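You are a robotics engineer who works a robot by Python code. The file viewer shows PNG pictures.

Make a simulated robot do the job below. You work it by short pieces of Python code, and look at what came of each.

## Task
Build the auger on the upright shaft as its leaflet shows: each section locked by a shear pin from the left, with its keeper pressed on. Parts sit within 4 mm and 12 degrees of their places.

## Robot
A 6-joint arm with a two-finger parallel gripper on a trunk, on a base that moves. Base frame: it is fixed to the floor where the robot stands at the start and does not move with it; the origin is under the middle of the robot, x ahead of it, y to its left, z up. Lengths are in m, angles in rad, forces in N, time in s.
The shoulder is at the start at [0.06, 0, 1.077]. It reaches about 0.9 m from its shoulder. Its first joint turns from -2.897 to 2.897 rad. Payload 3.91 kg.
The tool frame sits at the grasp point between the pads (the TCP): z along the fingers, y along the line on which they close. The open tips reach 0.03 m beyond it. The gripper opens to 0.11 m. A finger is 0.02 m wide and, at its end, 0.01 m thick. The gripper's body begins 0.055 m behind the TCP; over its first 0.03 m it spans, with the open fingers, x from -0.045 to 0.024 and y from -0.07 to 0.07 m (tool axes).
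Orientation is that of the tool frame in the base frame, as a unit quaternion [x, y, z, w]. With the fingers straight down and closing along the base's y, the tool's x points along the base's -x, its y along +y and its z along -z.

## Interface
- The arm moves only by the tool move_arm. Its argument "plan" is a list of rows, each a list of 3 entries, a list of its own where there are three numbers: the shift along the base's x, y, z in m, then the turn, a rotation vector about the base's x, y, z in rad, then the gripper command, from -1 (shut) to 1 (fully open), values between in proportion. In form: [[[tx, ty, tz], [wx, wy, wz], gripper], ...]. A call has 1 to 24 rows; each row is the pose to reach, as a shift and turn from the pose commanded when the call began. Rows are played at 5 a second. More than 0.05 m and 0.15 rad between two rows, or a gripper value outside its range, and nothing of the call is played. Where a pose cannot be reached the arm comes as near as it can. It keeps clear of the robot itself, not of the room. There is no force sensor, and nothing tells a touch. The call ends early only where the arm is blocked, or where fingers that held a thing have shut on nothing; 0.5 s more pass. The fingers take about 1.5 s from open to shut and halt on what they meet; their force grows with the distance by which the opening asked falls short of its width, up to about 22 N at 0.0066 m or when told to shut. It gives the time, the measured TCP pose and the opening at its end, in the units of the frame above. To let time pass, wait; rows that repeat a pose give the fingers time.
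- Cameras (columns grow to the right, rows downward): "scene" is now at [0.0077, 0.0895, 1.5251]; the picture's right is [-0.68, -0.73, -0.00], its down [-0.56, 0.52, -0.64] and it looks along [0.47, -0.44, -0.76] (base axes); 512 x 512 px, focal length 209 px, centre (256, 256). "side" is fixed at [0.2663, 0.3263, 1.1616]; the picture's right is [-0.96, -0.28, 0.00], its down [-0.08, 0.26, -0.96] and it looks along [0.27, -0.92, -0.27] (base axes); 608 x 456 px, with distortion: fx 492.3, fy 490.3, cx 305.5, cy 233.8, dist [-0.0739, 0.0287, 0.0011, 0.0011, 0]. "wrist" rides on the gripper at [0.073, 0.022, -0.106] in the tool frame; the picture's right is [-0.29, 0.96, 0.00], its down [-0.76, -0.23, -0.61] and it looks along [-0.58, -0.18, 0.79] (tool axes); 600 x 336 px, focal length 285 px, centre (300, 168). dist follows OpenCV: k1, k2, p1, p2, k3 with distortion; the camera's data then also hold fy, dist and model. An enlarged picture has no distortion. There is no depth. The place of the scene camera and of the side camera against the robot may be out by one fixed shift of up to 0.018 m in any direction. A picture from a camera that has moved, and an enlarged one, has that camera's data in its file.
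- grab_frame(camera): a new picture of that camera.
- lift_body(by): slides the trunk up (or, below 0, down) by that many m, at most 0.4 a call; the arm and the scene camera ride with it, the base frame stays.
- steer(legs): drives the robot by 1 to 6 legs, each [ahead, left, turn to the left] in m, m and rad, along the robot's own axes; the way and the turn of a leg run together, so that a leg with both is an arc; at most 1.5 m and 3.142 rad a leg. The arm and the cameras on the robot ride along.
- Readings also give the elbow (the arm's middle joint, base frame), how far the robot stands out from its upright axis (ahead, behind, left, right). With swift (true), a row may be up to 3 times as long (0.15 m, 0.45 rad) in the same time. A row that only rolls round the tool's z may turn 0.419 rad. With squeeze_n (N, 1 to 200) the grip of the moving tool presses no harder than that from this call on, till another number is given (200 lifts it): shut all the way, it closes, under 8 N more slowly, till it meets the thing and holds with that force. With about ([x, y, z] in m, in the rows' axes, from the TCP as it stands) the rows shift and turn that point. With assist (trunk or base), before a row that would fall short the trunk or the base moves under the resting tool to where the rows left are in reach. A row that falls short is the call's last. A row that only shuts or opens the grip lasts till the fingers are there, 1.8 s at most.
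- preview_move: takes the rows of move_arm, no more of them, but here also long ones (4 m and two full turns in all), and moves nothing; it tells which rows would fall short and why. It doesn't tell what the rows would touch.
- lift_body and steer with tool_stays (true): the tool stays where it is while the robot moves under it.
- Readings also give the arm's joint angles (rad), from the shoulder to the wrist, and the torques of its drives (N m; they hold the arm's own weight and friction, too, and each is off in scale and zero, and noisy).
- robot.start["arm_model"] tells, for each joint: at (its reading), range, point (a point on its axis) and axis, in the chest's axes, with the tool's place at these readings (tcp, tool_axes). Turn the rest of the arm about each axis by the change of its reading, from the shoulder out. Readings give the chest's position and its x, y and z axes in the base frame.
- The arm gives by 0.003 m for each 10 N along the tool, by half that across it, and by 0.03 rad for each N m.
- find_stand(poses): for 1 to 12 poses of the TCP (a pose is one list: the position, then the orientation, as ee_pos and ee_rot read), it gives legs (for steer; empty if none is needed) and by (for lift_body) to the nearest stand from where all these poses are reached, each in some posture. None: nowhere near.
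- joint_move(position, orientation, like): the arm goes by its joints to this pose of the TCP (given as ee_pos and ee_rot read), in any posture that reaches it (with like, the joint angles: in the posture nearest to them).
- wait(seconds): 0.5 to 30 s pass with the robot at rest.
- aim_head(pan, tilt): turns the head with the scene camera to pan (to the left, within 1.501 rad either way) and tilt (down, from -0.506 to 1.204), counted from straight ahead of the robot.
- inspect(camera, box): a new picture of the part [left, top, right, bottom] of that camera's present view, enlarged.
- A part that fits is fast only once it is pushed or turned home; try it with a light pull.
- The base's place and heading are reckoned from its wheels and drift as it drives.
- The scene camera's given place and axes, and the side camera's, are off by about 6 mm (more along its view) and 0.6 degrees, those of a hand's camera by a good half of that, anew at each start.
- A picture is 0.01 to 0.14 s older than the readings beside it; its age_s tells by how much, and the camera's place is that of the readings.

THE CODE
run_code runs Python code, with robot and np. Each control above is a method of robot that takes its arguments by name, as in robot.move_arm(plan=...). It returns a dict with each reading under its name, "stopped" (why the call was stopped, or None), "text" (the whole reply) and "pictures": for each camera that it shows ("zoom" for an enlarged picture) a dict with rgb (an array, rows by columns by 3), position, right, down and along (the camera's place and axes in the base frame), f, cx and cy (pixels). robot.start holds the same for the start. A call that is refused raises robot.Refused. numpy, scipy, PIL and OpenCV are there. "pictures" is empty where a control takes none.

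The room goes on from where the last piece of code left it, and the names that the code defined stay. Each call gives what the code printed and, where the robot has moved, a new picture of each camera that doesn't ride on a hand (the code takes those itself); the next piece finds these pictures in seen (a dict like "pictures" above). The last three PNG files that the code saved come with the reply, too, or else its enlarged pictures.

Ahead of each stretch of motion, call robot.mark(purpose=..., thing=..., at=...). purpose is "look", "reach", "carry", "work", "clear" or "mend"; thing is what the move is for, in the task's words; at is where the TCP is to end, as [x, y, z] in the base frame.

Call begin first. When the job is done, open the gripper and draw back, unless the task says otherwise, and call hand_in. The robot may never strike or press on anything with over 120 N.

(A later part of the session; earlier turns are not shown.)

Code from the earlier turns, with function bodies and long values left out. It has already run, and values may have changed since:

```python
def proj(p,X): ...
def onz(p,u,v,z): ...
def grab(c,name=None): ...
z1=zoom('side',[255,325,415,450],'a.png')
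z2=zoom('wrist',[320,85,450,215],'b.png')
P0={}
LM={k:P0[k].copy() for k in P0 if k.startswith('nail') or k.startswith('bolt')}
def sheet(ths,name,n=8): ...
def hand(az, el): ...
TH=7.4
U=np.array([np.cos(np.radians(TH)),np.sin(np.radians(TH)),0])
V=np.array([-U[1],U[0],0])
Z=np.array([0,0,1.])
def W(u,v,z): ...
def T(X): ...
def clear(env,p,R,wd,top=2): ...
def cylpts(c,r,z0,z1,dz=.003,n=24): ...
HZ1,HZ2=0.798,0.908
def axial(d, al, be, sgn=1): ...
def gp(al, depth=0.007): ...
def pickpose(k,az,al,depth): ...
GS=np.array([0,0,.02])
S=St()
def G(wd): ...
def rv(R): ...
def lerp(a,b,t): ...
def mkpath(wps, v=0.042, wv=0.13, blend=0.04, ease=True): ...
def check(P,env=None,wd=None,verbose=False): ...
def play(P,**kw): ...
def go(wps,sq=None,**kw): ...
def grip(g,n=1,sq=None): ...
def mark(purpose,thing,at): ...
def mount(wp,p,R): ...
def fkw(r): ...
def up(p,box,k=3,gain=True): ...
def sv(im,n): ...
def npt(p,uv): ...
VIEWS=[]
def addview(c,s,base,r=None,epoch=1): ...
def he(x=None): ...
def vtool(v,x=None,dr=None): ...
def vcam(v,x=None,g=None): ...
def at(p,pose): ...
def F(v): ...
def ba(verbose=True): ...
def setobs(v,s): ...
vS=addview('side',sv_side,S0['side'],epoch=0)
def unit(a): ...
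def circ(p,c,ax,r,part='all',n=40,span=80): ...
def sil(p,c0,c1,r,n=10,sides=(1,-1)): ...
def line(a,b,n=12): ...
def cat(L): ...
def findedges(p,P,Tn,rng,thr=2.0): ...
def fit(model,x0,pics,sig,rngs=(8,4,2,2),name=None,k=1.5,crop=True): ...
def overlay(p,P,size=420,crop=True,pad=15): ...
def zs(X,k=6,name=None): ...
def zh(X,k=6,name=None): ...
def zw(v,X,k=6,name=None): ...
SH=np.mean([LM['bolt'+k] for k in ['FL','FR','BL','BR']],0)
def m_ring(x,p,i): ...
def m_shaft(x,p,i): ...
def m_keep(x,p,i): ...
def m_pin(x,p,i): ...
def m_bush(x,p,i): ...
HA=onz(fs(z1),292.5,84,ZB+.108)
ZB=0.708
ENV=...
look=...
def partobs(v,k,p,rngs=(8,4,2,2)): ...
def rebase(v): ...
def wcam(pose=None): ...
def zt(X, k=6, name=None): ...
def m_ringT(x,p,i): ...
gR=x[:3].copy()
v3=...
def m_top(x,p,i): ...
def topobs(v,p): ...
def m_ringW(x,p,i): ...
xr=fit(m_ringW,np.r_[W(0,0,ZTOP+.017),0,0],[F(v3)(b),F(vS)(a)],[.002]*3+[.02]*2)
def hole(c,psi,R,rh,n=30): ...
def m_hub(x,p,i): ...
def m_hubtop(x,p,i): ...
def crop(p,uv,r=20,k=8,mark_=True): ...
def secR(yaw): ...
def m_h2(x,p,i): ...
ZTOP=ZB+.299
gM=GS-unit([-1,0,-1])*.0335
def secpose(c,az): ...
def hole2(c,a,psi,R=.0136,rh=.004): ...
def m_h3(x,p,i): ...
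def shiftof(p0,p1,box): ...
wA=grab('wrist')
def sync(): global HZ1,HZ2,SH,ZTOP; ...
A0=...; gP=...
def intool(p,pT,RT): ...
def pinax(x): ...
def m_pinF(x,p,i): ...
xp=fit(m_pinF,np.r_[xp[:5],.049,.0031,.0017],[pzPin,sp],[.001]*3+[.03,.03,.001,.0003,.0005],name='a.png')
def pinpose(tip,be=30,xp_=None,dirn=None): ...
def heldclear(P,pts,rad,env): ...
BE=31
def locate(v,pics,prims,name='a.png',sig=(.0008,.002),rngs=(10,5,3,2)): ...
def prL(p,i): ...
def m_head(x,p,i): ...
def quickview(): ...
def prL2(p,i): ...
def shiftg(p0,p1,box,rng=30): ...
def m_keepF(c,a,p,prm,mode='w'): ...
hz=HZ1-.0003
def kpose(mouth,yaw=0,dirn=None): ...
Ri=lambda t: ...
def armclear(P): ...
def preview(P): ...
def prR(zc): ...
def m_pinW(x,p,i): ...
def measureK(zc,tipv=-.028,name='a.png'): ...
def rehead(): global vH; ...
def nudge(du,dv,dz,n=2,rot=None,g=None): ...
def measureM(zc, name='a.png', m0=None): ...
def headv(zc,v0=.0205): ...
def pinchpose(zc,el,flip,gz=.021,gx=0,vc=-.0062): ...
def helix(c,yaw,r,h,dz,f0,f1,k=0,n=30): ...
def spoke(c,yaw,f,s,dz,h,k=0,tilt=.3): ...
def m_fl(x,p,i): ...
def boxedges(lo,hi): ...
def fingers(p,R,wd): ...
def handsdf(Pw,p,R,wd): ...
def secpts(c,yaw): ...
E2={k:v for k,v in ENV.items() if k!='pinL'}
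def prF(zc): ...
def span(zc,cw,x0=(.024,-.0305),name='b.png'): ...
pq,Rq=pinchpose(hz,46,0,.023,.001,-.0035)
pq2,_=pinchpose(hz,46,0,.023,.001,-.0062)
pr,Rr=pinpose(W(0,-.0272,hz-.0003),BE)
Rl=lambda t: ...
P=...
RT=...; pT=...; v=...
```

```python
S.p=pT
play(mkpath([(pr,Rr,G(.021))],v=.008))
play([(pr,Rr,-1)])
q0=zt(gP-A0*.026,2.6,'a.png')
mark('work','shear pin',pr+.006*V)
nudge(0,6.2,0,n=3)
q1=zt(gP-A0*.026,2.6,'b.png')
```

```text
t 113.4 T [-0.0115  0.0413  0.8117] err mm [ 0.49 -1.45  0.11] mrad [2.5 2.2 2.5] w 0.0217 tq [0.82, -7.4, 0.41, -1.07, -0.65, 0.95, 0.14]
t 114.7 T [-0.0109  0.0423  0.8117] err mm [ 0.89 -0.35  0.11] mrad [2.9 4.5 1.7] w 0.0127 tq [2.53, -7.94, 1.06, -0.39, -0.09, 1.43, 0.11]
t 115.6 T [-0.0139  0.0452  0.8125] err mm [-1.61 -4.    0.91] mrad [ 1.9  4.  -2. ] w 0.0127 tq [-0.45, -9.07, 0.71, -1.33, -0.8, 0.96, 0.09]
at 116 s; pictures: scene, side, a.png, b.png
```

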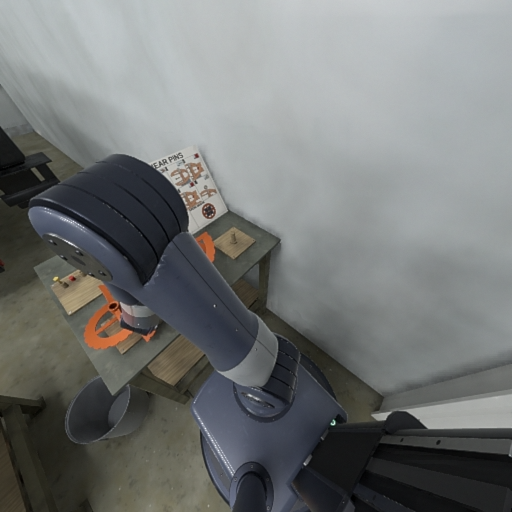

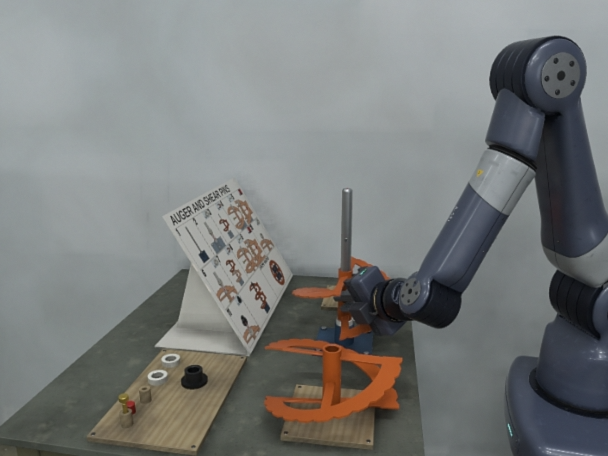

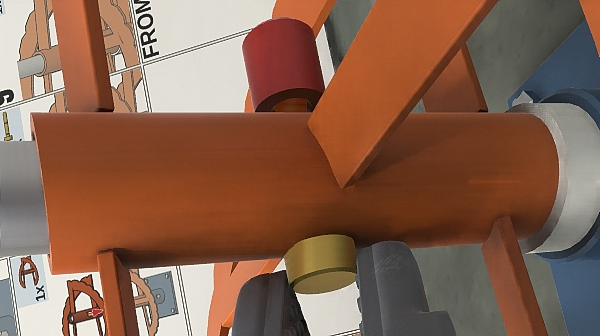

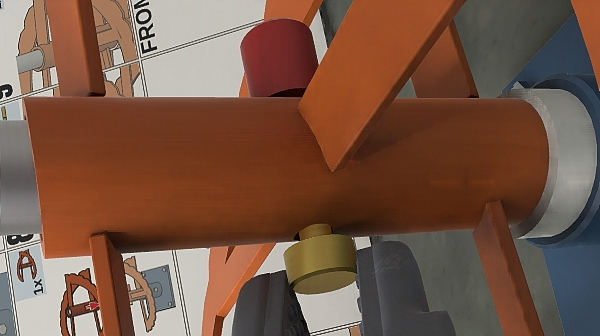

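```python
nudge(0,-5.7,0,n=3)
q2=zt(gP-A0*.026,2.6); print(shiftg(q0,q2,[320,155,365,200]))
ENV['pinL']=np.r_[cat([circ(dict(position=W(-1,0,1)),W(0,v_,hz),V,.0075) for v_ in (.02,.014,-.017,-.025,-.033)])[0]]
for az in (-30,-40,-50): print(az,clear({k:v for k,v in ENV.items() if k not in('ring3','table')},*pickpose('ring3',az,45,.009),.046,4))
pg,Rg=pickpose('ring3',-40,45,.009); p0=S.p.copy()
S.g=G(.021); Rm1=lerp((p0,Rr,0),(pg,Rg,0),.55)[1]
P=mkpath([(p0+.010*V-.018*Rr[:,2],None,None,.015),(p0+.028*V-.036*U+.032*Z,None,None,.025),(p0+.05*V-.025*U+.125*Z,None,G(.028)),(W(.13,.15,.93),Rm1,G(.046)),(pg+[-.01,.01,.09],Rg),(pg+[0,0,.02],Rg,None,.025)],blend=.03,wv=.14)
S.g=-1
if check(P,ENV) and preview(P):
    print(armclear(P))
    mark('clear','shear pin',P[5][0]); play([(p0,Rr,G(.021))]+P[:6]); mark('reach','spacer',pg); play(P[6:])
    v14=look('a.png',run=False)
    ims=[]
    for k in ['ring3','ring2']:
        x=partobs(v14,k,zw(v14,P0[k]-[0,0,.005],3.5),rngs=(14,6,3,2)); print(k,(x-P0[k])*1000,fit.rms); ims+=fit.ims
    sheet(ims,'c.png',2)
```

```text
t 116.6 T [-0.0125  0.0423  0.8123] err mm [-0.54 -1.04  0.71] mrad [2.7 3.8 0.5] w 0.0127 tq [1.36, -7.56, 0.5, -0.6, -0.27, 0.98, 0.13]
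(array([-4.2,  0.4]), 0.98)
-30 [(9.3, 'ring2', 'tip'), (12.0, 'ring2', 'fing'), (28.4, 'bush', 'body'), (31.7, 'h1', 'body')]
-40 [(12.8, 'ring2', 'tip'), (13.1, 'ring2', 'fing'), (28.4, 'bush', 'body'), (32.0, 'h1', 'body')]
-50 [(16.4, 'ring2', 'tip'), (16.5, 'ring2', 'fing'), (28.4, 'bush', 'body'), (28.5, 'pin2', 'camr')]
rows 23 ikerr 0.0 max dq [0.05 0.1  0.11 0.08 0.04 0.17] margin [2.21 0.94 0.5  1.15 0.76 1.5 ] end [-0.39  1.12  0.81 -0.85  0.98  1.5 ] [(3.5, 'pinL', 'tip', 0), (7.2, 'sec1', 'fing', 1), (7.8, 'sec1', 'tip', 2)]
every row is in reach
[(32, 'A', 0), (36, 'A', 1), (54, 'A', 2)]
t 118.9 T [-0.0252  0.0959  0.9332] err mm [ 0.46 -0.39  0.86] mrad [-0.5  2.2  0.6] w 0.0287 tq [0.84, -5.48, 0.37, -2.92, -1.02, 0.54, 0.13]
t 122.7 T [0.2868 0.1437 0.7579] err mm [-0.52 -2.84 -0.58] mrad [3.9 0.5 1.7] w 0.0454 tq [0.59, -16.75, 0.42, -3.8, -0.79, -0.22, 0.15]
seen ['nailT_BR'] true-cmd [ 0.69 -2.86 -0.68] [3.6 0.5 1.3]
ring3 [ 0.737  -0.8804 -0.9737] 0.34643383622301177
ring2 [ 0.6264 -0.8875 -1.0199] 0.3105948887526453
at 123 s; pictures: scene, side, a.png, b.png, c.png
```

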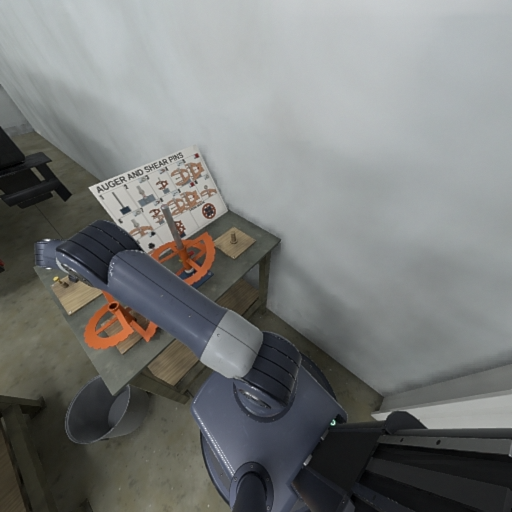

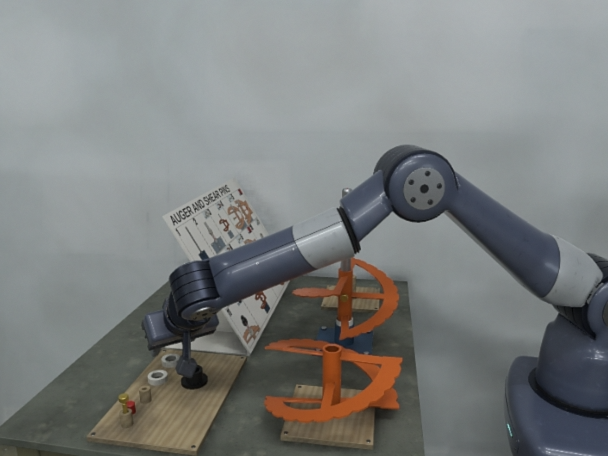

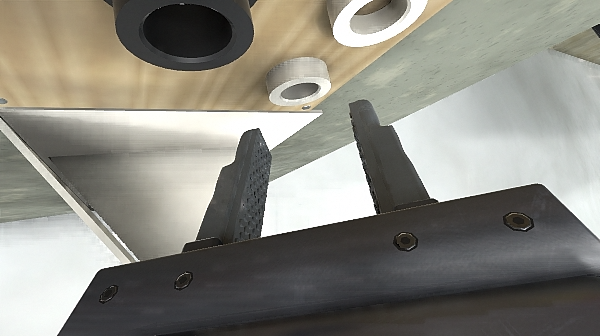

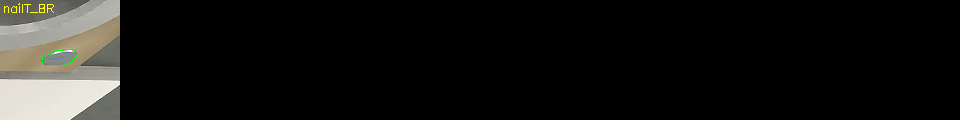

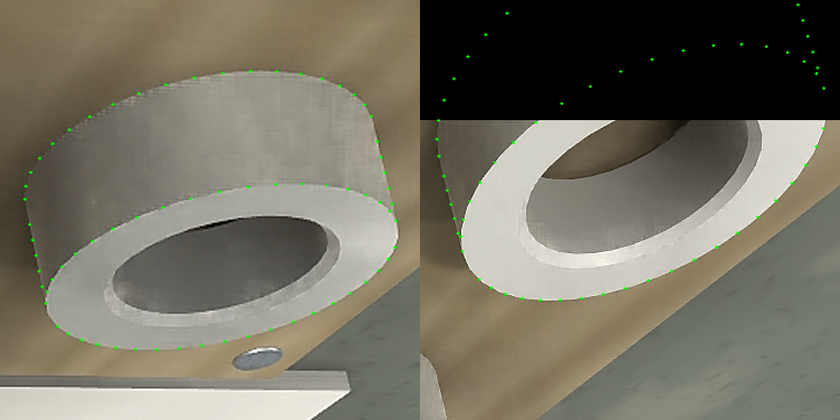

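```python
ba(False);sync(); p,R=vtool(v14); print((p-S.p)*1000,rv(R@S.R.T)*1000); rebase(v14)
def takering(k,az):
    global gR
    pg,Rg=pickpose(k,az,45,.009)
    if not play(mkpath([(pg,Rg,G(.044))],v=.012)+[(pg,Rg,-1)]): return False
    g=gp(45,.009); pz=zt(g,3.5); x=fit(m_ringT,np.r_[g,0,0],[pz],[.001,.001,.001,.01,.01],name='c.png');print(x,g,fit.rms); gR=x[:3].copy(); ENV.pop(k)
    return abs(S.r['width']-.0304)<.001 and np.linalg.norm(gR-g)<.002
def ringtop():
    global v3,xr
    v3=quickview(); b=zw(v3,W(0,0,ZTOP),2.5); a=zs(W(0,0,ZTOP+.005))
    pT,RT=locate(v3,[b],lambda p,i:m_top(np.r_[LM['top'],0,0],p,i)); b=at(b,wcam((pT,RT)))
    xr=fit(m_ringW,np.r_[pT+RT@gR,0,0],[b,a],[.002]*3+[.02]*2,name='b.png'); print('ring',(T(xr[:3])*1000).round(2),xr[3:],'top',T(LM['top'])*1000,'in hand',RT.T@(xr[:3]-pT)); return pT,RT
if takering('ring3',-40):
    Rs=hand(-28,45); pt=W(0,0,ZTOP+.018)-Rs@gR
    print(clear(ENV,W(0,0,hz+.06)-Rs@gR,Rs,.046,4))
    P=mkpath([(S.p+[0,0,.14],None),(pt+[.05,.05,.012],Rs),(pt,Rs,None,.025)],blend=.06)
    print(armclear(P),heldclear(P,gR[None],.02,ENV))
    if check(P,ENV,.032):
        mark('carry','spacer',W(0,0,hz+.06)-Rs@gR); play(P); pT,RT=ringtop()
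```

```text
cost 23.6 {'he': array([ 1.04, -3.52,  4.68,  3.29,  0.62, -2.15]), 'sm': array([ 6.61, -8.05, -7.58, -1.31,  0.01, -2.49]), 'dr': array([ 1.32, -4.7 , -0.77]), 'ff': array([4.32, 0.85])} fing 0.9
12 wrist 3 [-0.3  0.6  0.6  0.2  0.2 -1.2] []
[ 0.3455 -2.3095 -0.0436] [3.7498 0.7043 0.178 ]
t 125.0 T [0.2868 0.1461 0.7392] err mm [-0.99 -0.39  0.92] mrad [-4.2 -3.3  1.4] w 0.0301 tq [0.89, -17.2, 0.42, -3.57, -0.69, -0.12, 0.16]
[ 0.0032  0.0001  0.0228 -0.0035  0.0016] [0.0036 0.     0.0236] 0.698220353123376
[(9.3, 'hub1', 'tip'), (11.9, 'shaft', 'box'), (12.1, 'sec1', 'tip'), (13.1, 'shaft', 'tip')]
[(60, 'A', 0), (86, 'hubA', 0), (94, 'A', 1)] [(np.float64(0.1), 'shaft', 13), (np.float64(0.1), 'shaft', 14), (np.float64(15.1), 'shaft', 12), (np.float64(24.8), 'table', 0)]
rows 15 ikerr 0.0 max dq [0.05 0.12 0.14 0.04 0.05 0.08] margin [2.47 0.91 0.72 1.98 0.9  1.46] end [-0.13 -0.08  1.67 -0.53  0.94  0.8 ] [(10.1, 'shaft', 'tip', 13), (10.1, 'shaft', 'tip', 14), (14.5, 'shaft', 'tip', 12)]
t 129.1 T [-0.0117  0.0082  1.0458] err mm [-0.4   0.25  1.44] mrad [-0.5 -8.  -0.4] w 0.0301 tq [1.14, -3.04, 0.75, -4.61, -0.69, -0.7, 0.26]
corr [-0.37  0.73  0.64 -0.19 -0.33  0.04] sd [0.19 0.14 0.1  1.3  1.46 2.  ] rms 0.56
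ring [   1.14    0.61 1027.55] [-0.0034 -0.0039] top [  -0.0838    0.2657 1008.0295] in hand [0.003  0.     0.0233]
at 129 s; pictures: scene, side, c.png, a.png, b.png
```

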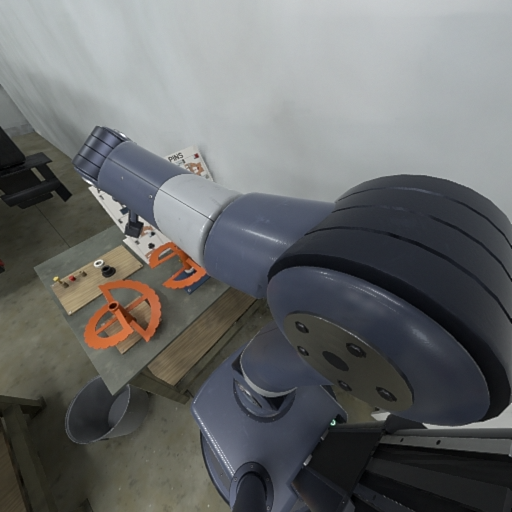

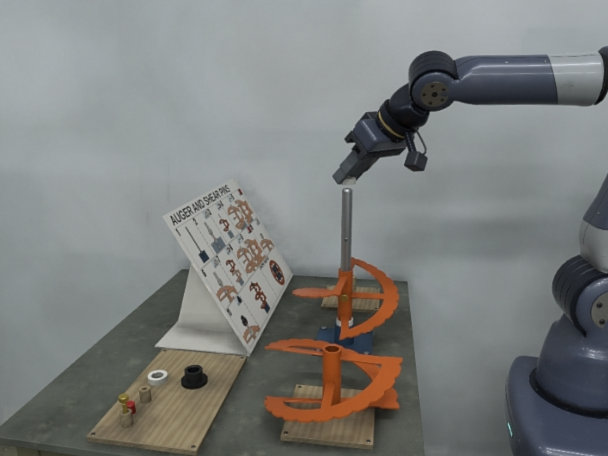

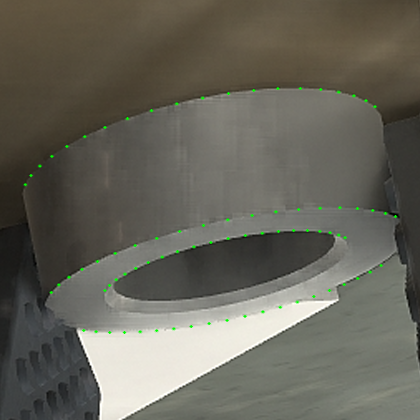

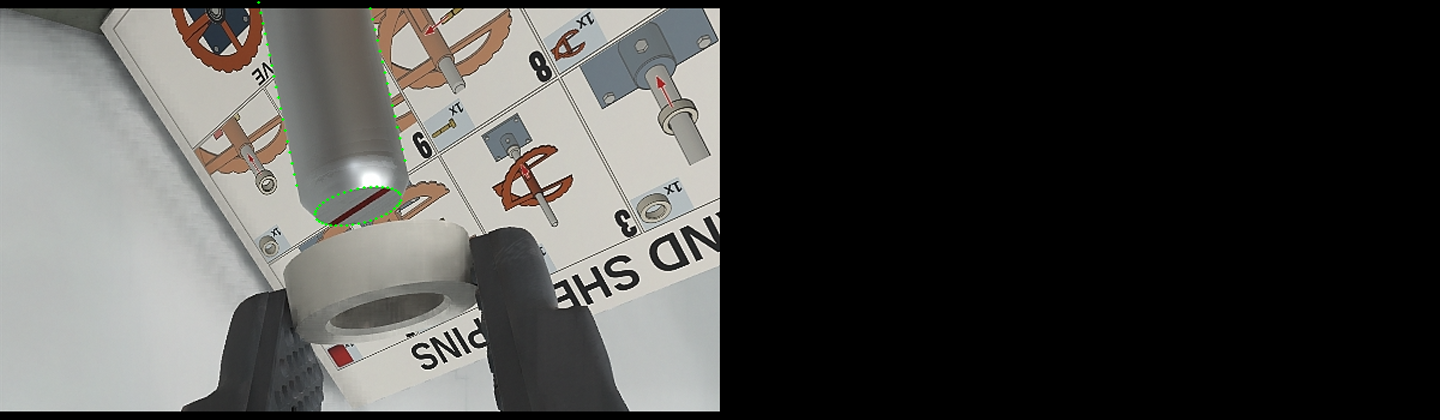

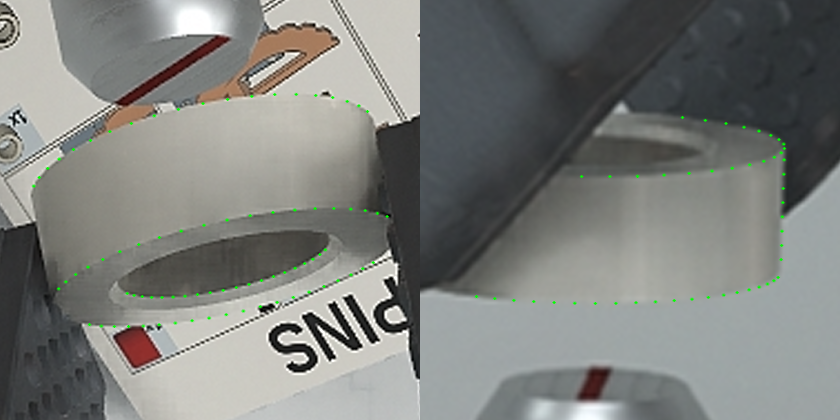

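```python
hz=HZ1-.0003
S.p=xr[:3]-Rs@gR
pe_=W(0,0,hz+.0605)-Rs@gR
P=mkpath([(W(0,0,ZTOP+.012)-Rs@gR,Rs,None,.006),(W(0,0,ZTOP-.012)-Rs@gR,Rs,None,.008),(pe_+[0,0,.015],Rs,None,.024),(pe_,Rs,None,.008)],blend=.003)
if check(P,ENV,.032): play(P)
zs(W(0,0,hz+.05),name='a.png'); grab('wrist','b.png')
sA=zs(HA-[0,0,.05],3.6); q2_=F(VIEWS[1])(z2)
xA=fit(lambda x,p,i:m_hub(np.r_[x,.0136,.004],p,i)[:3] if i==0 else [circ(p,x[:3]+Z*.05,Z,.0136)],np.r_[HA-[0,0,.05],np.radians(TH+180)],[sA,q2_],[.001]*3+[.1],name='c.png'); print(T(xA[:3]),T(HA))
q1_=F(vS)(z1); a2=onz(q1_,542,118,ZB+.1015);b2=onz(q1_,54,81,ZB+.1015);print(T(a2),T(b2),np.degrees(np.arctan2(*(b2-a2)[[1,0]])))
a2=onz(q2_,291,96,ZB+.1015);b2=onz(q2_,354,305,ZB+.1015);print(T(a2),T(b2),np.degrees(np.arctan2(*(b2-a2)[[1,0]])))
```

```text
rows 12 ikerr 0.0 max dq [0.   0.04 0.06 0.08 0.06 0.1 ] margin [2.73 1.39 0.63 1.92 1.07 1.66] end [-0.13  0.11  2.02 -0.94  0.53  1.34] [(2.4, 'hub1', 'tip', 11), (5.0, 'hub1', 'tip', 10), (6.1, 'shaft', 'tip', 1)]
t 131.8 T [-0.0126  0.0081  0.8843] err mm [-1.3   0.05  0.64] mrad [ -2.2 -10.3  -3.2] w 0.0301 tq [0.94, -2.8, 0.6, -2.13, -0.09, 0.3, 0.17]
[-0.0003  0.2327  0.7687] [-0.0002  0.2299  0.817 ]
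[-0.1     0.2308  0.8105] [0.0989 0.2319 0.8105] 7.625847600049645
[-0.1002  0.2299  0.8105] [0.0981 0.2291 0.8105] 7.093195660079971
at 132 s; pictures: scene, side, a.png, b.png, c.png
```

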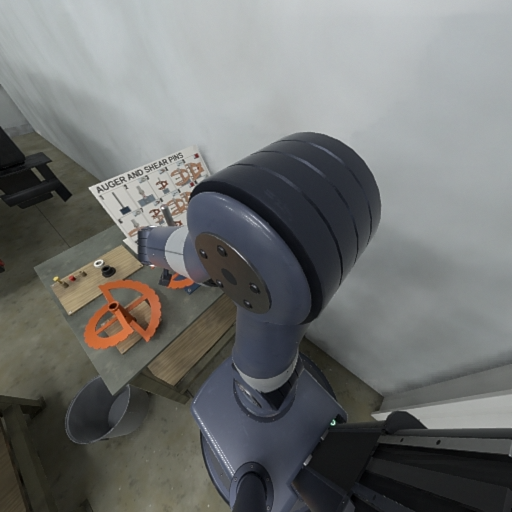

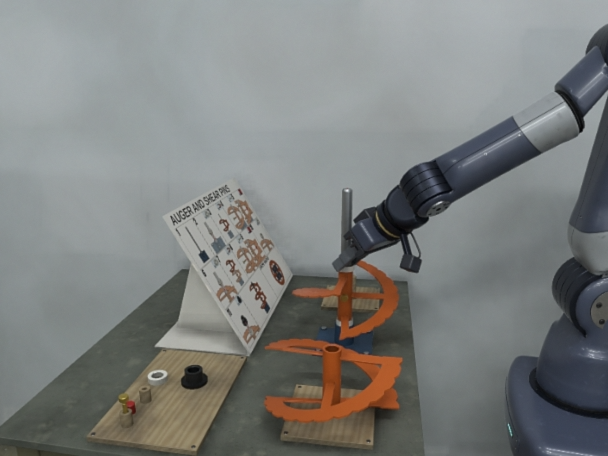

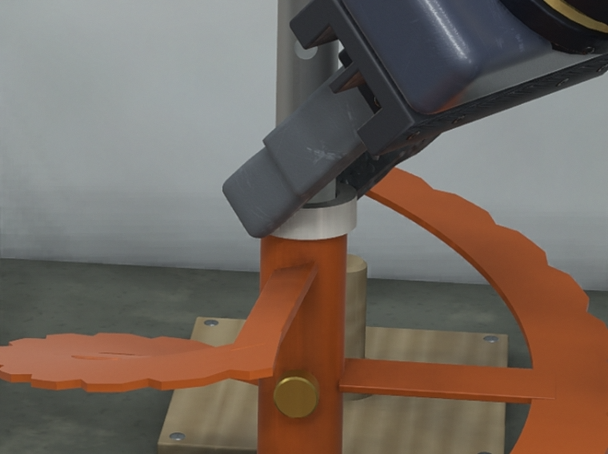

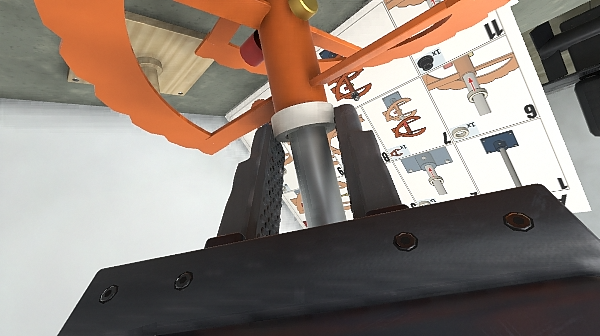

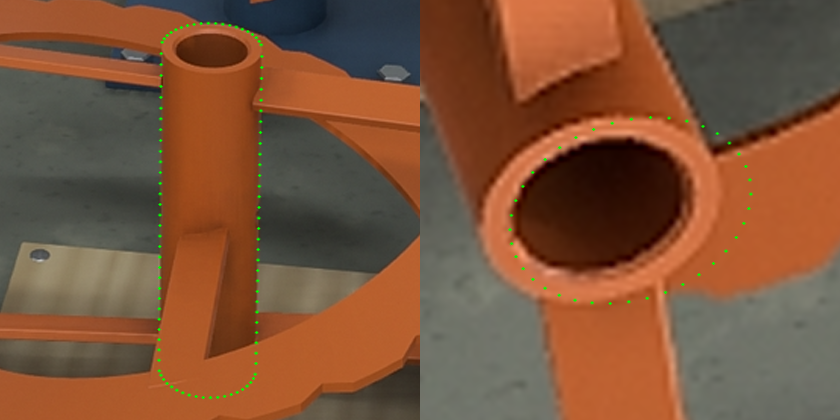

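```python
cA=HA-[0,0,.05]; YA=7.35; RA=hand(YA,45); pA=cA+[0,0,.034]-RA@GS
S.g=G(.046); p0=S.p.copy()
P=mkpath([(p0-.05*Rs[:,2]+[0,0,.008],None),(W(-.07,.13,.92),hand(-10,47),G(.05)),(pA-.035*RA[:,2]+[0,0,.012],RA,None,.025)],blend=.03,v=.03)
S.g=-1
if check(P,ENV) and preview(P):
    mark('clear','spacer',P[2][0]); play([(p0,S.R,G(.046))]+P[:3]); mark('reach','auger section',pA); play(P[3:])
    v5=quickview(); pb_=zw(v5,cA+[0,0,.035],2.8)
    x=fit(lambda x,p,i:m_hubtop(np.r_[x,0,0,.0105],p,i)[:3],cA+[0,0,.05],[pb_],.001,rngs=(12,6,3,2),name='a.png'); d=x-cA-[0,0,.05]; print(d*1000,(vtool(v5)[0]-S.p)*1000,fit.rms)
```

```text
rows 12 ikerr 0.0 max dq [0.08 0.08 0.02 0.1  0.08 0.09] margin [2.18 1.34 0.54 1.73 1.31 1.49] end [-0.68  0.14  2.11 -1.13  0.42  1.51] [(13.1, 'shaft', 'tip', 0), (16.3, 'shaft', 'tip', 1), (21.8, 'hubA', 'tip', 11)]
every row is in reach
t 133.3 T [-0.0453  0.0465  0.9239] err mm [-0.38  0.35 -1.04] mrad [-0.7 -2.4  4.9] w 0.0458 tq [0.73, -2.12, 0.72, -3.94, -0.6, -0.4, 0.16]
t 135.5 T [-0.0404  0.2307  0.8495] err mm [-1.38  0.59 -2.38] mrad [-3.1 -4.8  0.3] w 0.049 tq [0.69, -5.0, 0.63, -3.2, -0.47, -0.15, 0.15]
[-0.1031 -0.0754 -0.3854] [-0.7235  0.5809 -1.614 ] 0.5813497676751008
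at 135 s; pictures: scene, side, a.png
```

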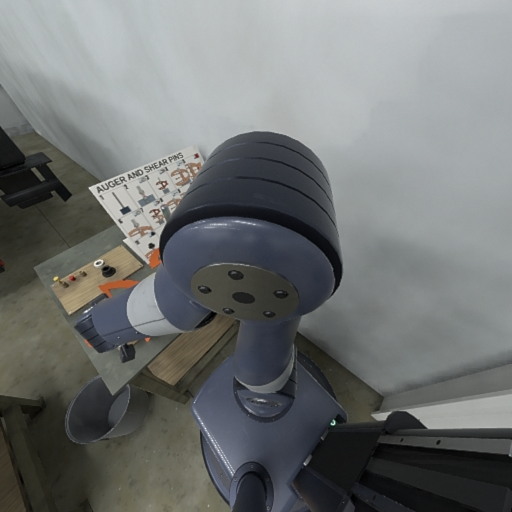

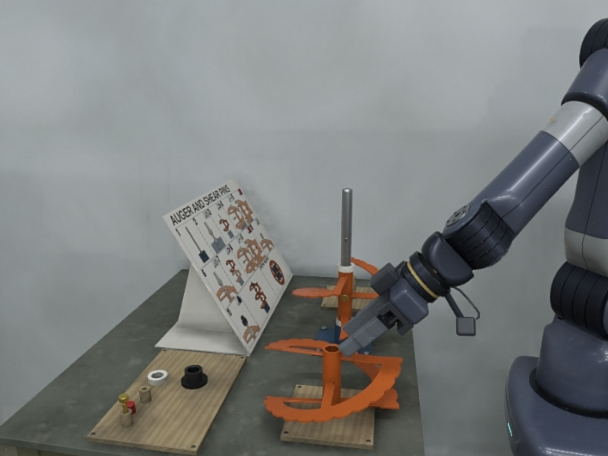

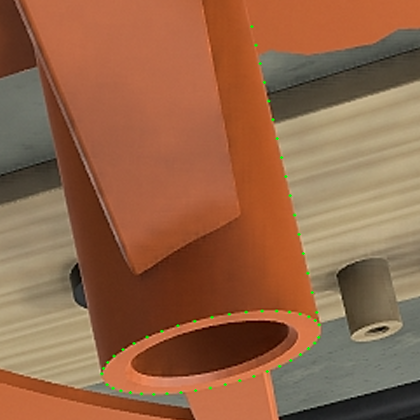

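```python
rebase(v5); S.p=S.p-d
if play(mkpath([(pA,RA,G(.042))],v=.016)+[(pA,RA,-1)]) and abs(S.r['width']-.0261)<.001:
    wA0=grab('wrist'); print(shiftof(wA,wA0,[195,25,250,85]))
    ENV.pop('A');ENV.pop('hubA'); ENV['pegA']=cylpts(HA,.0095,ZB,ZB+.053); zt_=ZTOP+.05
    P=mkpath([(pA+[0,0,.02],RA,None,.010),(pA+[0,0,.06],RA,None,.02),(pA+[0,0,.17],RA,None,.03),secpose(W(0,.19,zt_+.025),-12),secpose(W(0,.03,zt_+.025),-40),secpose(W(0,0,zt_+.007),-40)+(None,.015)],v=.03,blend=.05)
    held=(secpts(cA,YA)[::3]-pA)@RA
    print(heldclear(P,held,0,{k:ENV[k] for k in ['shaft','sec1','leaf']}))
    if check(P,ENV,.027) and preview(P):
        mark('carry','auger section',secpose(W(0,0,HZ2),TH-90)[0]); play(P)
        v7=quickview(); wA1=grab('wrist'); print(shiftof(wA,wA1,[195,25,250,85]))
        s1=zs(W(0,0,ZTOP+.04),5,'b.png')
        x=fit(m_h3,[0,0,zt_+.007,0,0,np.radians(140)],[s1],[.002,.001,.002,.02,.003,.1],name='a.png');print(x[:3]*1000,zt_,x[3:5],np.degrees(x[5])-180)
        p,R=vtool(v7); print(T(p+R@(gM+unit([1,0,1])*.05))*1000, R@unit([-1,0,-1]))
```

```text
t 137.3 T [-0.016   0.2287  0.8155] err mm [-1.53 -1.38  0.37] mrad [5.7 2.  4.1] w 0.0263 tq [1.31, -6.6, 0.41, -2.12, -0.46, 0.41, 0.14]
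(array([0, 4]), 0.9620141386985779)
[(np.float64(16.7), 'shaft', 20), (np.float64(19.2), 'shaft', 19), (np.float64(24.6), 'shaft', 18), (np.float64(29.9), 'sec1', 4)]
rows 21 ikerr 0.0 max dq [0.07 0.05 0.09 0.15 0.11 0.17] margin [2.21 1.42 0.56 1.4  0.66 1.17] end [-0.21 -0.01  1.41 -0.63  1.26  0.96] [(30.1, 'pegA', 'tip', 0), (40.5, 'pegA', 'tip', 1), (55.5, 'pegA', 'tip', 2)]
every row is in reach
t 142.0 T [-0.0099  0.0115  1.1118] err mm [-0.42  1.04 -0.83] mrad [ 3.7 -2.3 -0.4] w 0.0263 tq [0.23, -5.59, 0.91, -6.55, -1.42, -1.16, 0.21]
(array([0, 5]), 0.9934329986572266)
[   0.9703   -2.1296 1064.7771] 1.0579848616273395 [-0.0047  0.0003] -39.753205835394795
[   1.247     1.1665 1014.5418] [-0.0028 -0.0043  1.    ]
at 142 s; pictures: scene, side, b.png, a.png
```

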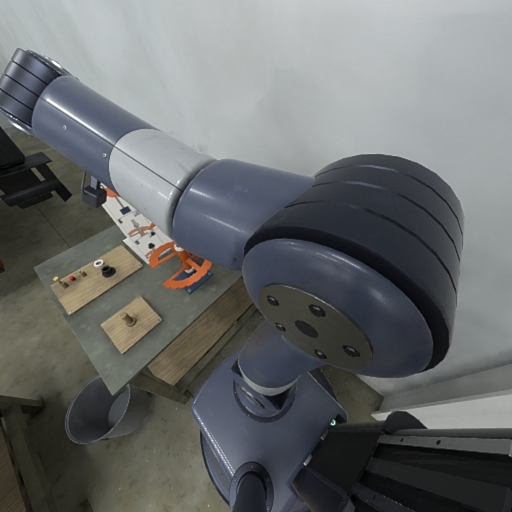

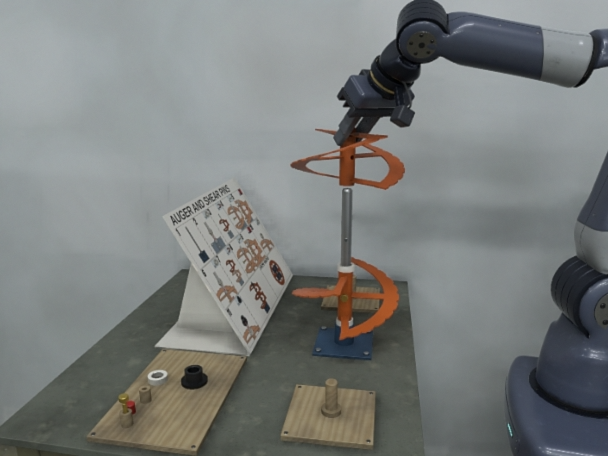

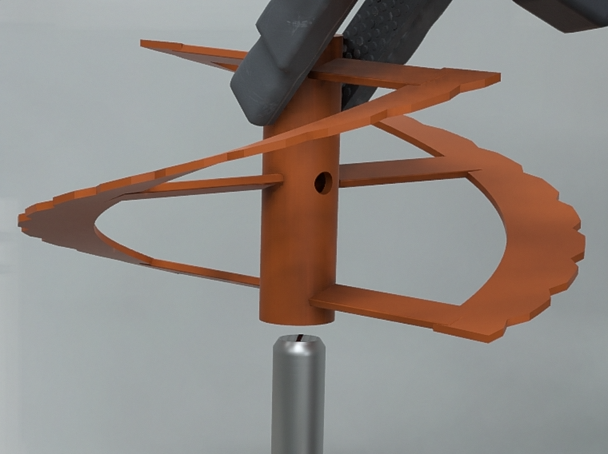

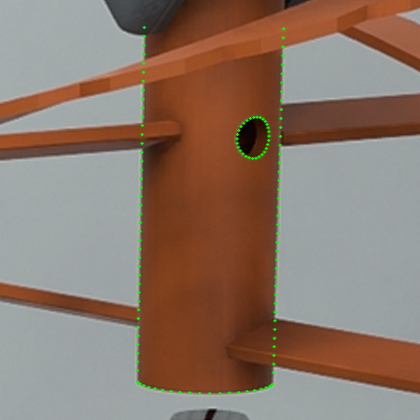

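```python
rebase(v7); S.p=S.p-.0002*V; hz2=HZ2-.0003
play(mkpath([secpose(W(0,0,zt_+.002),-40)+(None,.005),secpose(W(0,0,zt_-.025),-43)+(None,.007)],blend=.002))
wB=grab('wrist'); sft,mx=shiftof(wA1,wB,[195,25,250,85]); print(sft,mx)
if np.abs(sft).max()<8:
    P=mkpath([secpose(W(0,0,hz2+.018),TH-90)+(None,.016),secpose(W(0,0,hz2+.0008),TH-90)+(None,.008)],blend=.005)
    if check(P,ENV,.027): play(P)
    wB=grab('wrist'); print(shiftof(wA1,wB,[195,25,250,85]))
    s1=zs(W(0,0,hz2),6,'b.png')
    x=fit(m_h3,[0,0,hz2,0,0,np.radians(TH+90)],[s1],[.002,.0003,.002,.02,.003,.1],name='a.png');print(x[:3]*1000,hz2,x[3:5],np.degrees(x[5])-90,TH)
    sheet([crop(s1,uv) for uv in proj(s1,[W(0,.0995,hz2+.0435),W(0,.0995,hz2-.0405),W(0,.0995,hz+.0435)])],'c.png',3)
```

```text
t 143.5 T [-0.0099  0.0105  1.0801] err mm [-0.81 -0.52 -0.53] mrad [3.8 1.7 5. ] w 0.0263 tq [0.82, -6.2, 0.65, -6.25, -1.61, -0.88, 0.08]
[0 0] 0.9995983839035034
rows 10 ikerr 0.0 max dq [0.02 0.05 0.02 0.04 0.05 0.13] margin [2.57 1.46 1.15 2.07 0.47 1.14] end [-0.29  0.34  1.47 -0.77  1.51  1.86] [(3.5, 'shaft', 'tip', 3), (3.5, 'shaft', 'tip', 5), (3.5, 'shaft', 'tip', 6)]
t 145.7 T [-0.0009  0.0137  0.9648] err mm [-0.85 -0.6   1.57] mrad [-1.7  0.2  2.2] w 0.0263 tq [1.18, -9.76, 0.38, -4.55, -1.8, 0.94, 0.12]
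(array([-149,  251]), 0.7261847257614136)
[ -0.2276  -0.3422 913.6169] 0.9147848616273395 [-0.002   0.0005] 13.648896852461306 7.331727039299837
at 146 s; pictures: scene, side, b.png, a.png, c.png
```

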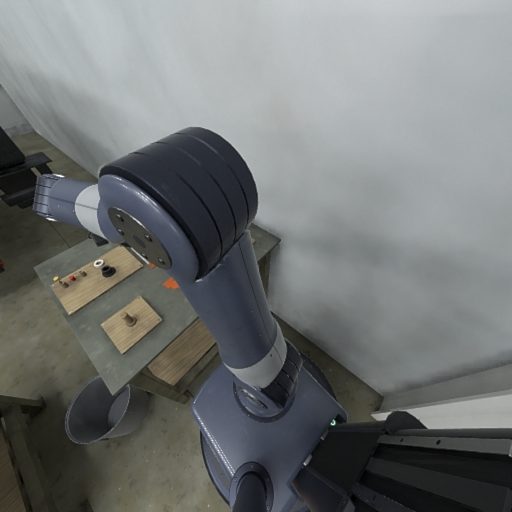

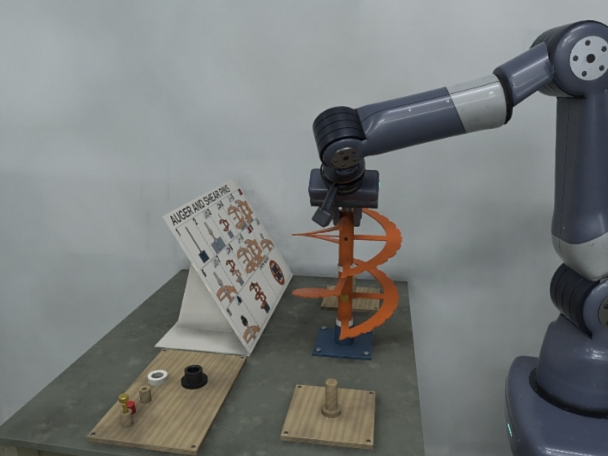

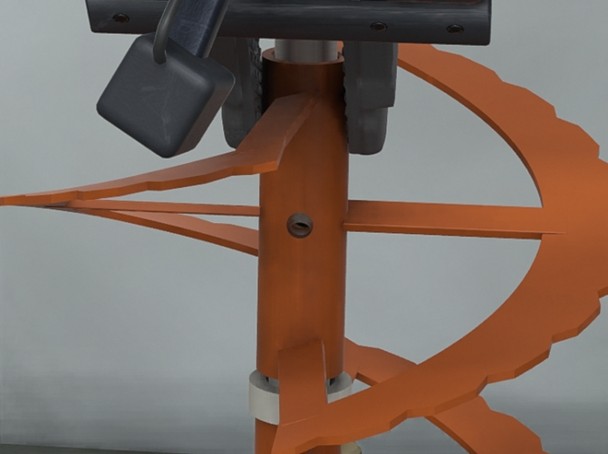

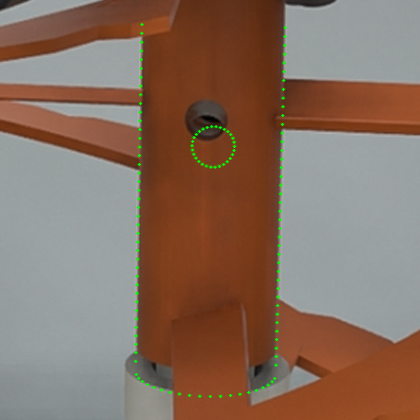

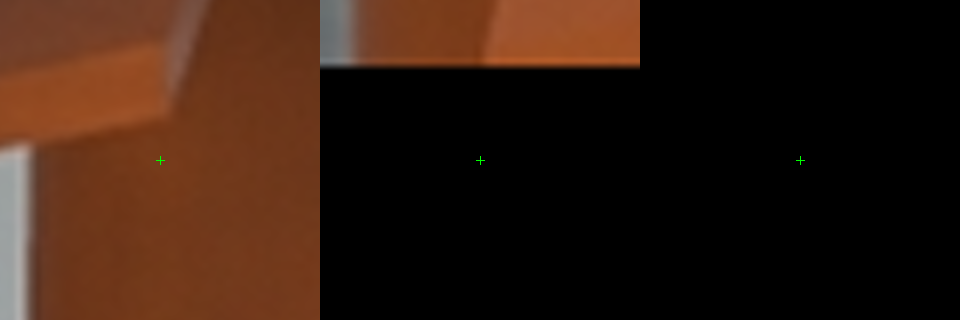

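```python
s1=zs(W(0,0,hz2-.01),5.5,'b.png'); wB=grab('wrist','c.png'); print(shiftg(wA1,wB,[195,25,250,85],15),shiftg(wA1,wB,[280,130,335,185],15))
x=fit(m_h3,[0,0,hz2+.004,0,0,np.radians(TH+90)],[s1],[.002,.0003,.002,.02,.003,.1],name='a.png');print(x[:3]*1000,hz2,x[3:5],np.degrees(x[5])-90,TH)
print(T(vtool(quickview())[0]),T(S.p))
```

```text
(array([0.6, 2.6]), 0.69) (array([-0.4, -0.2]), 0.7)
[ -0.2588  -0.2639 918.8491] 0.9147848616273395 [-0.0018 -0.0002] 7.261490093920969 7.331727039299837
[-0.0002  0.0135  0.9659] [-0.      0.0141  0.9632]
at 146 s; pictures: b.png, c.png, a.png
```

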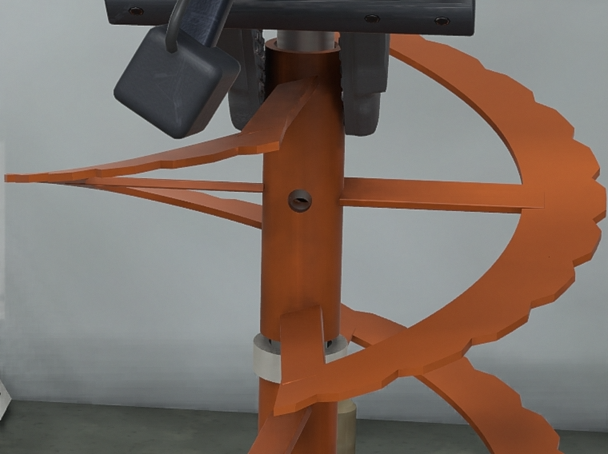

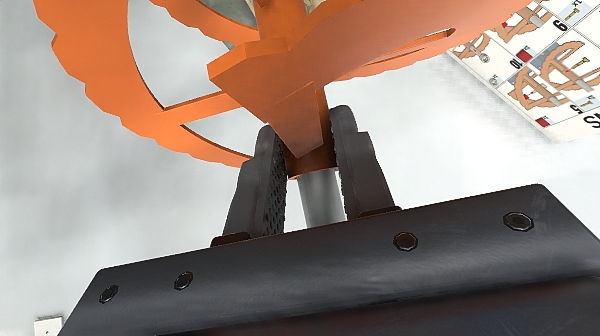

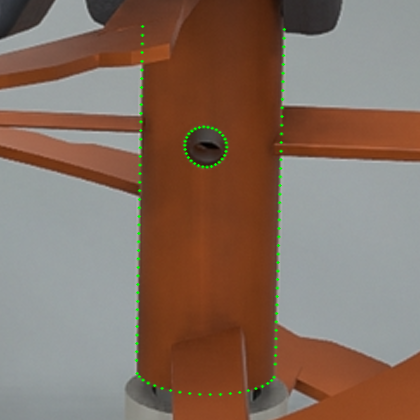

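```python
nudge(0,0,-4.2,n=3)
s1=zs(W(0,0,hz2-.01),5.5,'b.png')
x=fit(m_h3,[0,0,hz2+.001,0,0,np.radians(TH+90)],[s1],[.002,.0003,.002,.02,.003,.1]);print(x[:3]*1000,hz2,x[3:5],np.degrees(x[5])-90,TH)
ENV['sec2']=secpts(W(0,0,hz2),TH+90); ENV['hub2']=cylpts(SH,.0136,hz2-.05,hz2+.05)
if x[2]-hz2<.0012:
    ps,Rs2=S.p.copy(),S.R.copy(); pg,Rg=pickpose('pin2',-25,45,.0058); S.g=G(.044)
    P=mkpath([(ps-.06*Rs2[:,2]+[0,0,.008],None,None,.025),(W(.11,.20,.99),hand(-55,45),G(.035)),(pg+[-.015,-.005,.06],Rg,G(.028)),(pg+[0,0,.018],Rg,G(.028),.02)],blend=.04,v=.04)
    S.g=-1
    if check(P,ENV) and preview(P):
        print(armclear(P))
        mark('clear','auger section',P[2][0]); play([(ps,Rs2,G(.044))]+P[:3]); mark('reach','shear pin',pg); play(P[3:])
        v15=look('a.png',run=False); ims=[]
        for k in ['pin2','ring2']:
            x=partobs(v15,k,zw(v15,P0[k]-[0,0,.010],3.5),rngs=(14,6,3,2)); print(k,(x-P0[k])*1000,fit.rms); ims+=fit.ims
        sheet(ims,'c.png',2)
```

```text
t 146.5 T [-0.0008  0.0137  0.9626] err mm [-0.75 -0.5   3.57] mrad [-4.1 -3.7  0.6] w 0.0263 tq [1.4, -6.82, 0.68, -2.74, -0.71, 0.23, 0.23]
[ -0.1639  -0.3148 914.9322] 0.9147848616273395 [-0.0012  0.0017] 7.220429165361082 7.331727039299837
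rows 17 ikerr 0.0 max dq [0.06 0.08 0.07 0.01 0.07 0.06] margin [2.23 0.92 0.61 2.07 0.36 1.14] end [-0.62  1.14  0.65 -0.79  1.06  1.36] [(8.5, 'hub2', 'tip', 0), (12.1, 'hub2', 'tip', 1), (14.8, 'pin2', 'tip', 16)]
every row is in reach
[(109, 'sec2', 0), (129, 'shaft', 0), (131, 'sec2', 1)]
t 148.0 T [0.0039 0.058  1.0032] err mm [-1.29  0.16  1.28] mrad [-0.5  1.3  0.6] w 0.0441 tq [1.25, -8.75, 0.41, -3.74, -0.95, 0.07, 0.22]
t 152.0 T [0.2773 0.3176 0.7998] err mm [-0.65  0.1   1.31] mrad [ 0.1 -1.5 -2.3] w 0.0302 tq [1.05, -17.86, 0.83, -4.48, -0.71, -0.14, 0.15]
seen ['nailT_BR'] true-cmd [0.37 0.27 0.76] [-0.1 -0.8 -3.3]
pin2 [ 1.3697  0.047  -0.5344] 0.4762646119046531
ring2 [ 0.8773  0.4717 -0.2888] 0.3530677953751707
at 152 s; pictures: scene, side, a.png, b.png, c.png
```

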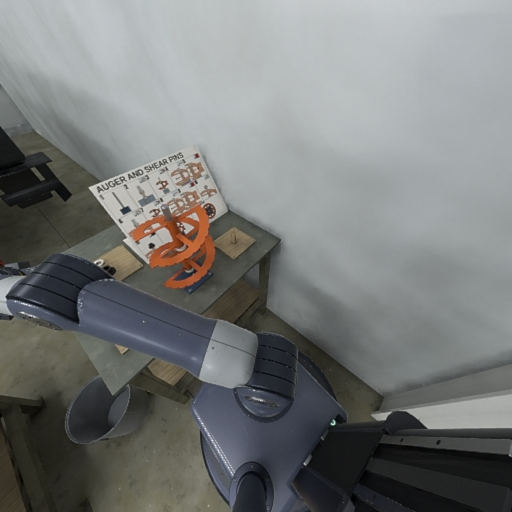

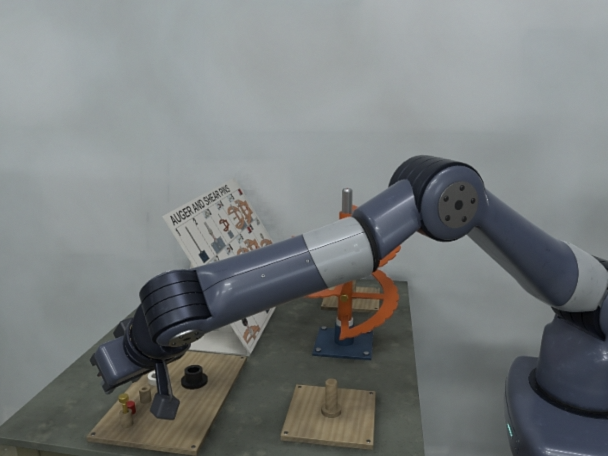

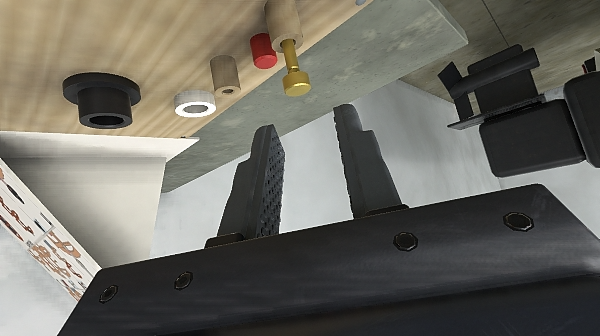

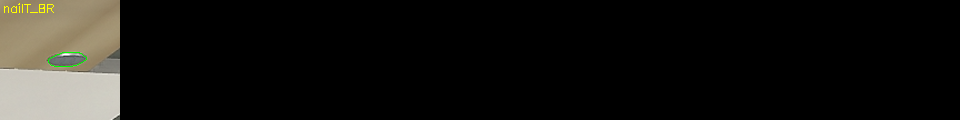

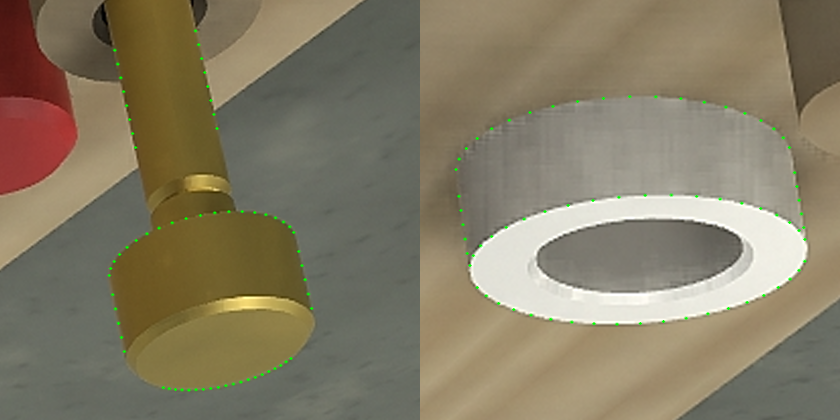

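```python
ba(False);sync(); hz=HZ1-.0003;hz2=HZ2-.0003; p,R=vtool(v15); print((p-S.p)*1000,rv(R@S.R.T)*1000); rebase(v15)
hp15=zw(v15,P0['keep2'],3)
pg,Rg=pickpose('pin2',-25,45,.0060); gP=gp(45,.006)
if play(mkpath([(pg,Rg,G(.024))],v=.010)+[(pg,Rg,-1)]) and abs(S.r['width']-.0123)<.001:
    mark('carry','shear pin',W(0,.0207,hz2)-axial(-V,45,BE)@gP)
    go([(pg+[0,0,.045],Rg)],v=.014)
    v16=look('a.png',run=False)
    partobs(v16,'ring2',zw(v16,P0['ring2']-[0,0,.005],4),rngs=(12,6,3,2)); partobs(v16,'bush',zw(v16,P0['bush']-[0,0,.012],3.5),rngs=(8,4,2,2))
    ba(False);sync(); pT,RT=vtool(v16); print((pT-S.p)*1000,rv(RT@S.R.T)*1000)
    pzPin=zt(gP-A0*.024,2.8); sp=intool(zs(pT+RT@(gP-A0*.025)),pT,RT)
    x=fit(lambda x,p,i:m_pinF(np.r_[x,xp[5:]],p,i),np.r_[gP,0,0],[pzPin,sp],[.001]*3+[.03,.03],name='c.png'); xp=np.r_[x,xp[5:]]; tipT=xp[:3]-pinax(xp)*xp[5]; print(xp,gP,fit.sd,fit.rms,'tip',tipT)
```

```text
cost 24.4 {'he': array([ 1.06, -3.49,  4.65,  3.43,  0.64, -2.08]), 'sm': array([ 6.63, -8.01, -7.75, -1.27,  0.01, -2.42]), 'dr': array([ 1.24, -4.6 , -0.81]), 'ff': array([4.34, 0.87])} fing 0.9
13 wrist 3 [-0.6 -0.4  0.1 -0.4  0.3 -0.6] []
[-0.2013 -0.1175  0.9057] [-0.4935 -0.4893 -3.9378]
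t 153.7 T [0.2763 0.3175 0.781 ] err mm [-1.75 -0.29  0.75] mrad [-5.5  0.5  2. ] w 0.0126 tq [0.78, -18.34, 0.41, -4.0, -0.78, -0.21, 0.18]
t 155.0 T [0.276  0.3173 0.826 ] err mm [-2.05 -0.49  0.75] mrad [-2.1  2.4  5.5] w 0.0126 tq [0.78, -17.75, 0.54, -4.52, -0.76, -0.21, 0.14]
seen ['nailT_BR'] true-cmd [-0.89 -0.66 -0.03] [-3.2  2.7  3.7]
cost 26.1 {'he': array([ 1.05, -3.51,  4.65,  3.3 ,  0.69, -2.06]), 'sm': array([ 6.56, -8.05, -7.63, -1.28,  0.06, -2.4 ]), 'dr': array([ 1.34, -4.65, -0.8 ]), 'ff': array([4.33, 0.86])} fing 0.9
14 wrist 3 [ 0.3  0.5 -0.9  1.1  0.1  0.9] []
[-0.6202 -0.1287 -0.9721] [-2.0969  2.7812  4.6575]
[ 0.0051  0.      0.0257 -0.0218  0.0067  0.0488  0.0031  0.0018] [0.0058 0.     0.0258] [0.     0.     0.0001 0.0009 0.0015] 0.49949257350039106 tip [0.0398 0.0011 0.06  ]
at 155 s; pictures: scene, side, a.png, b.png, c.png
```

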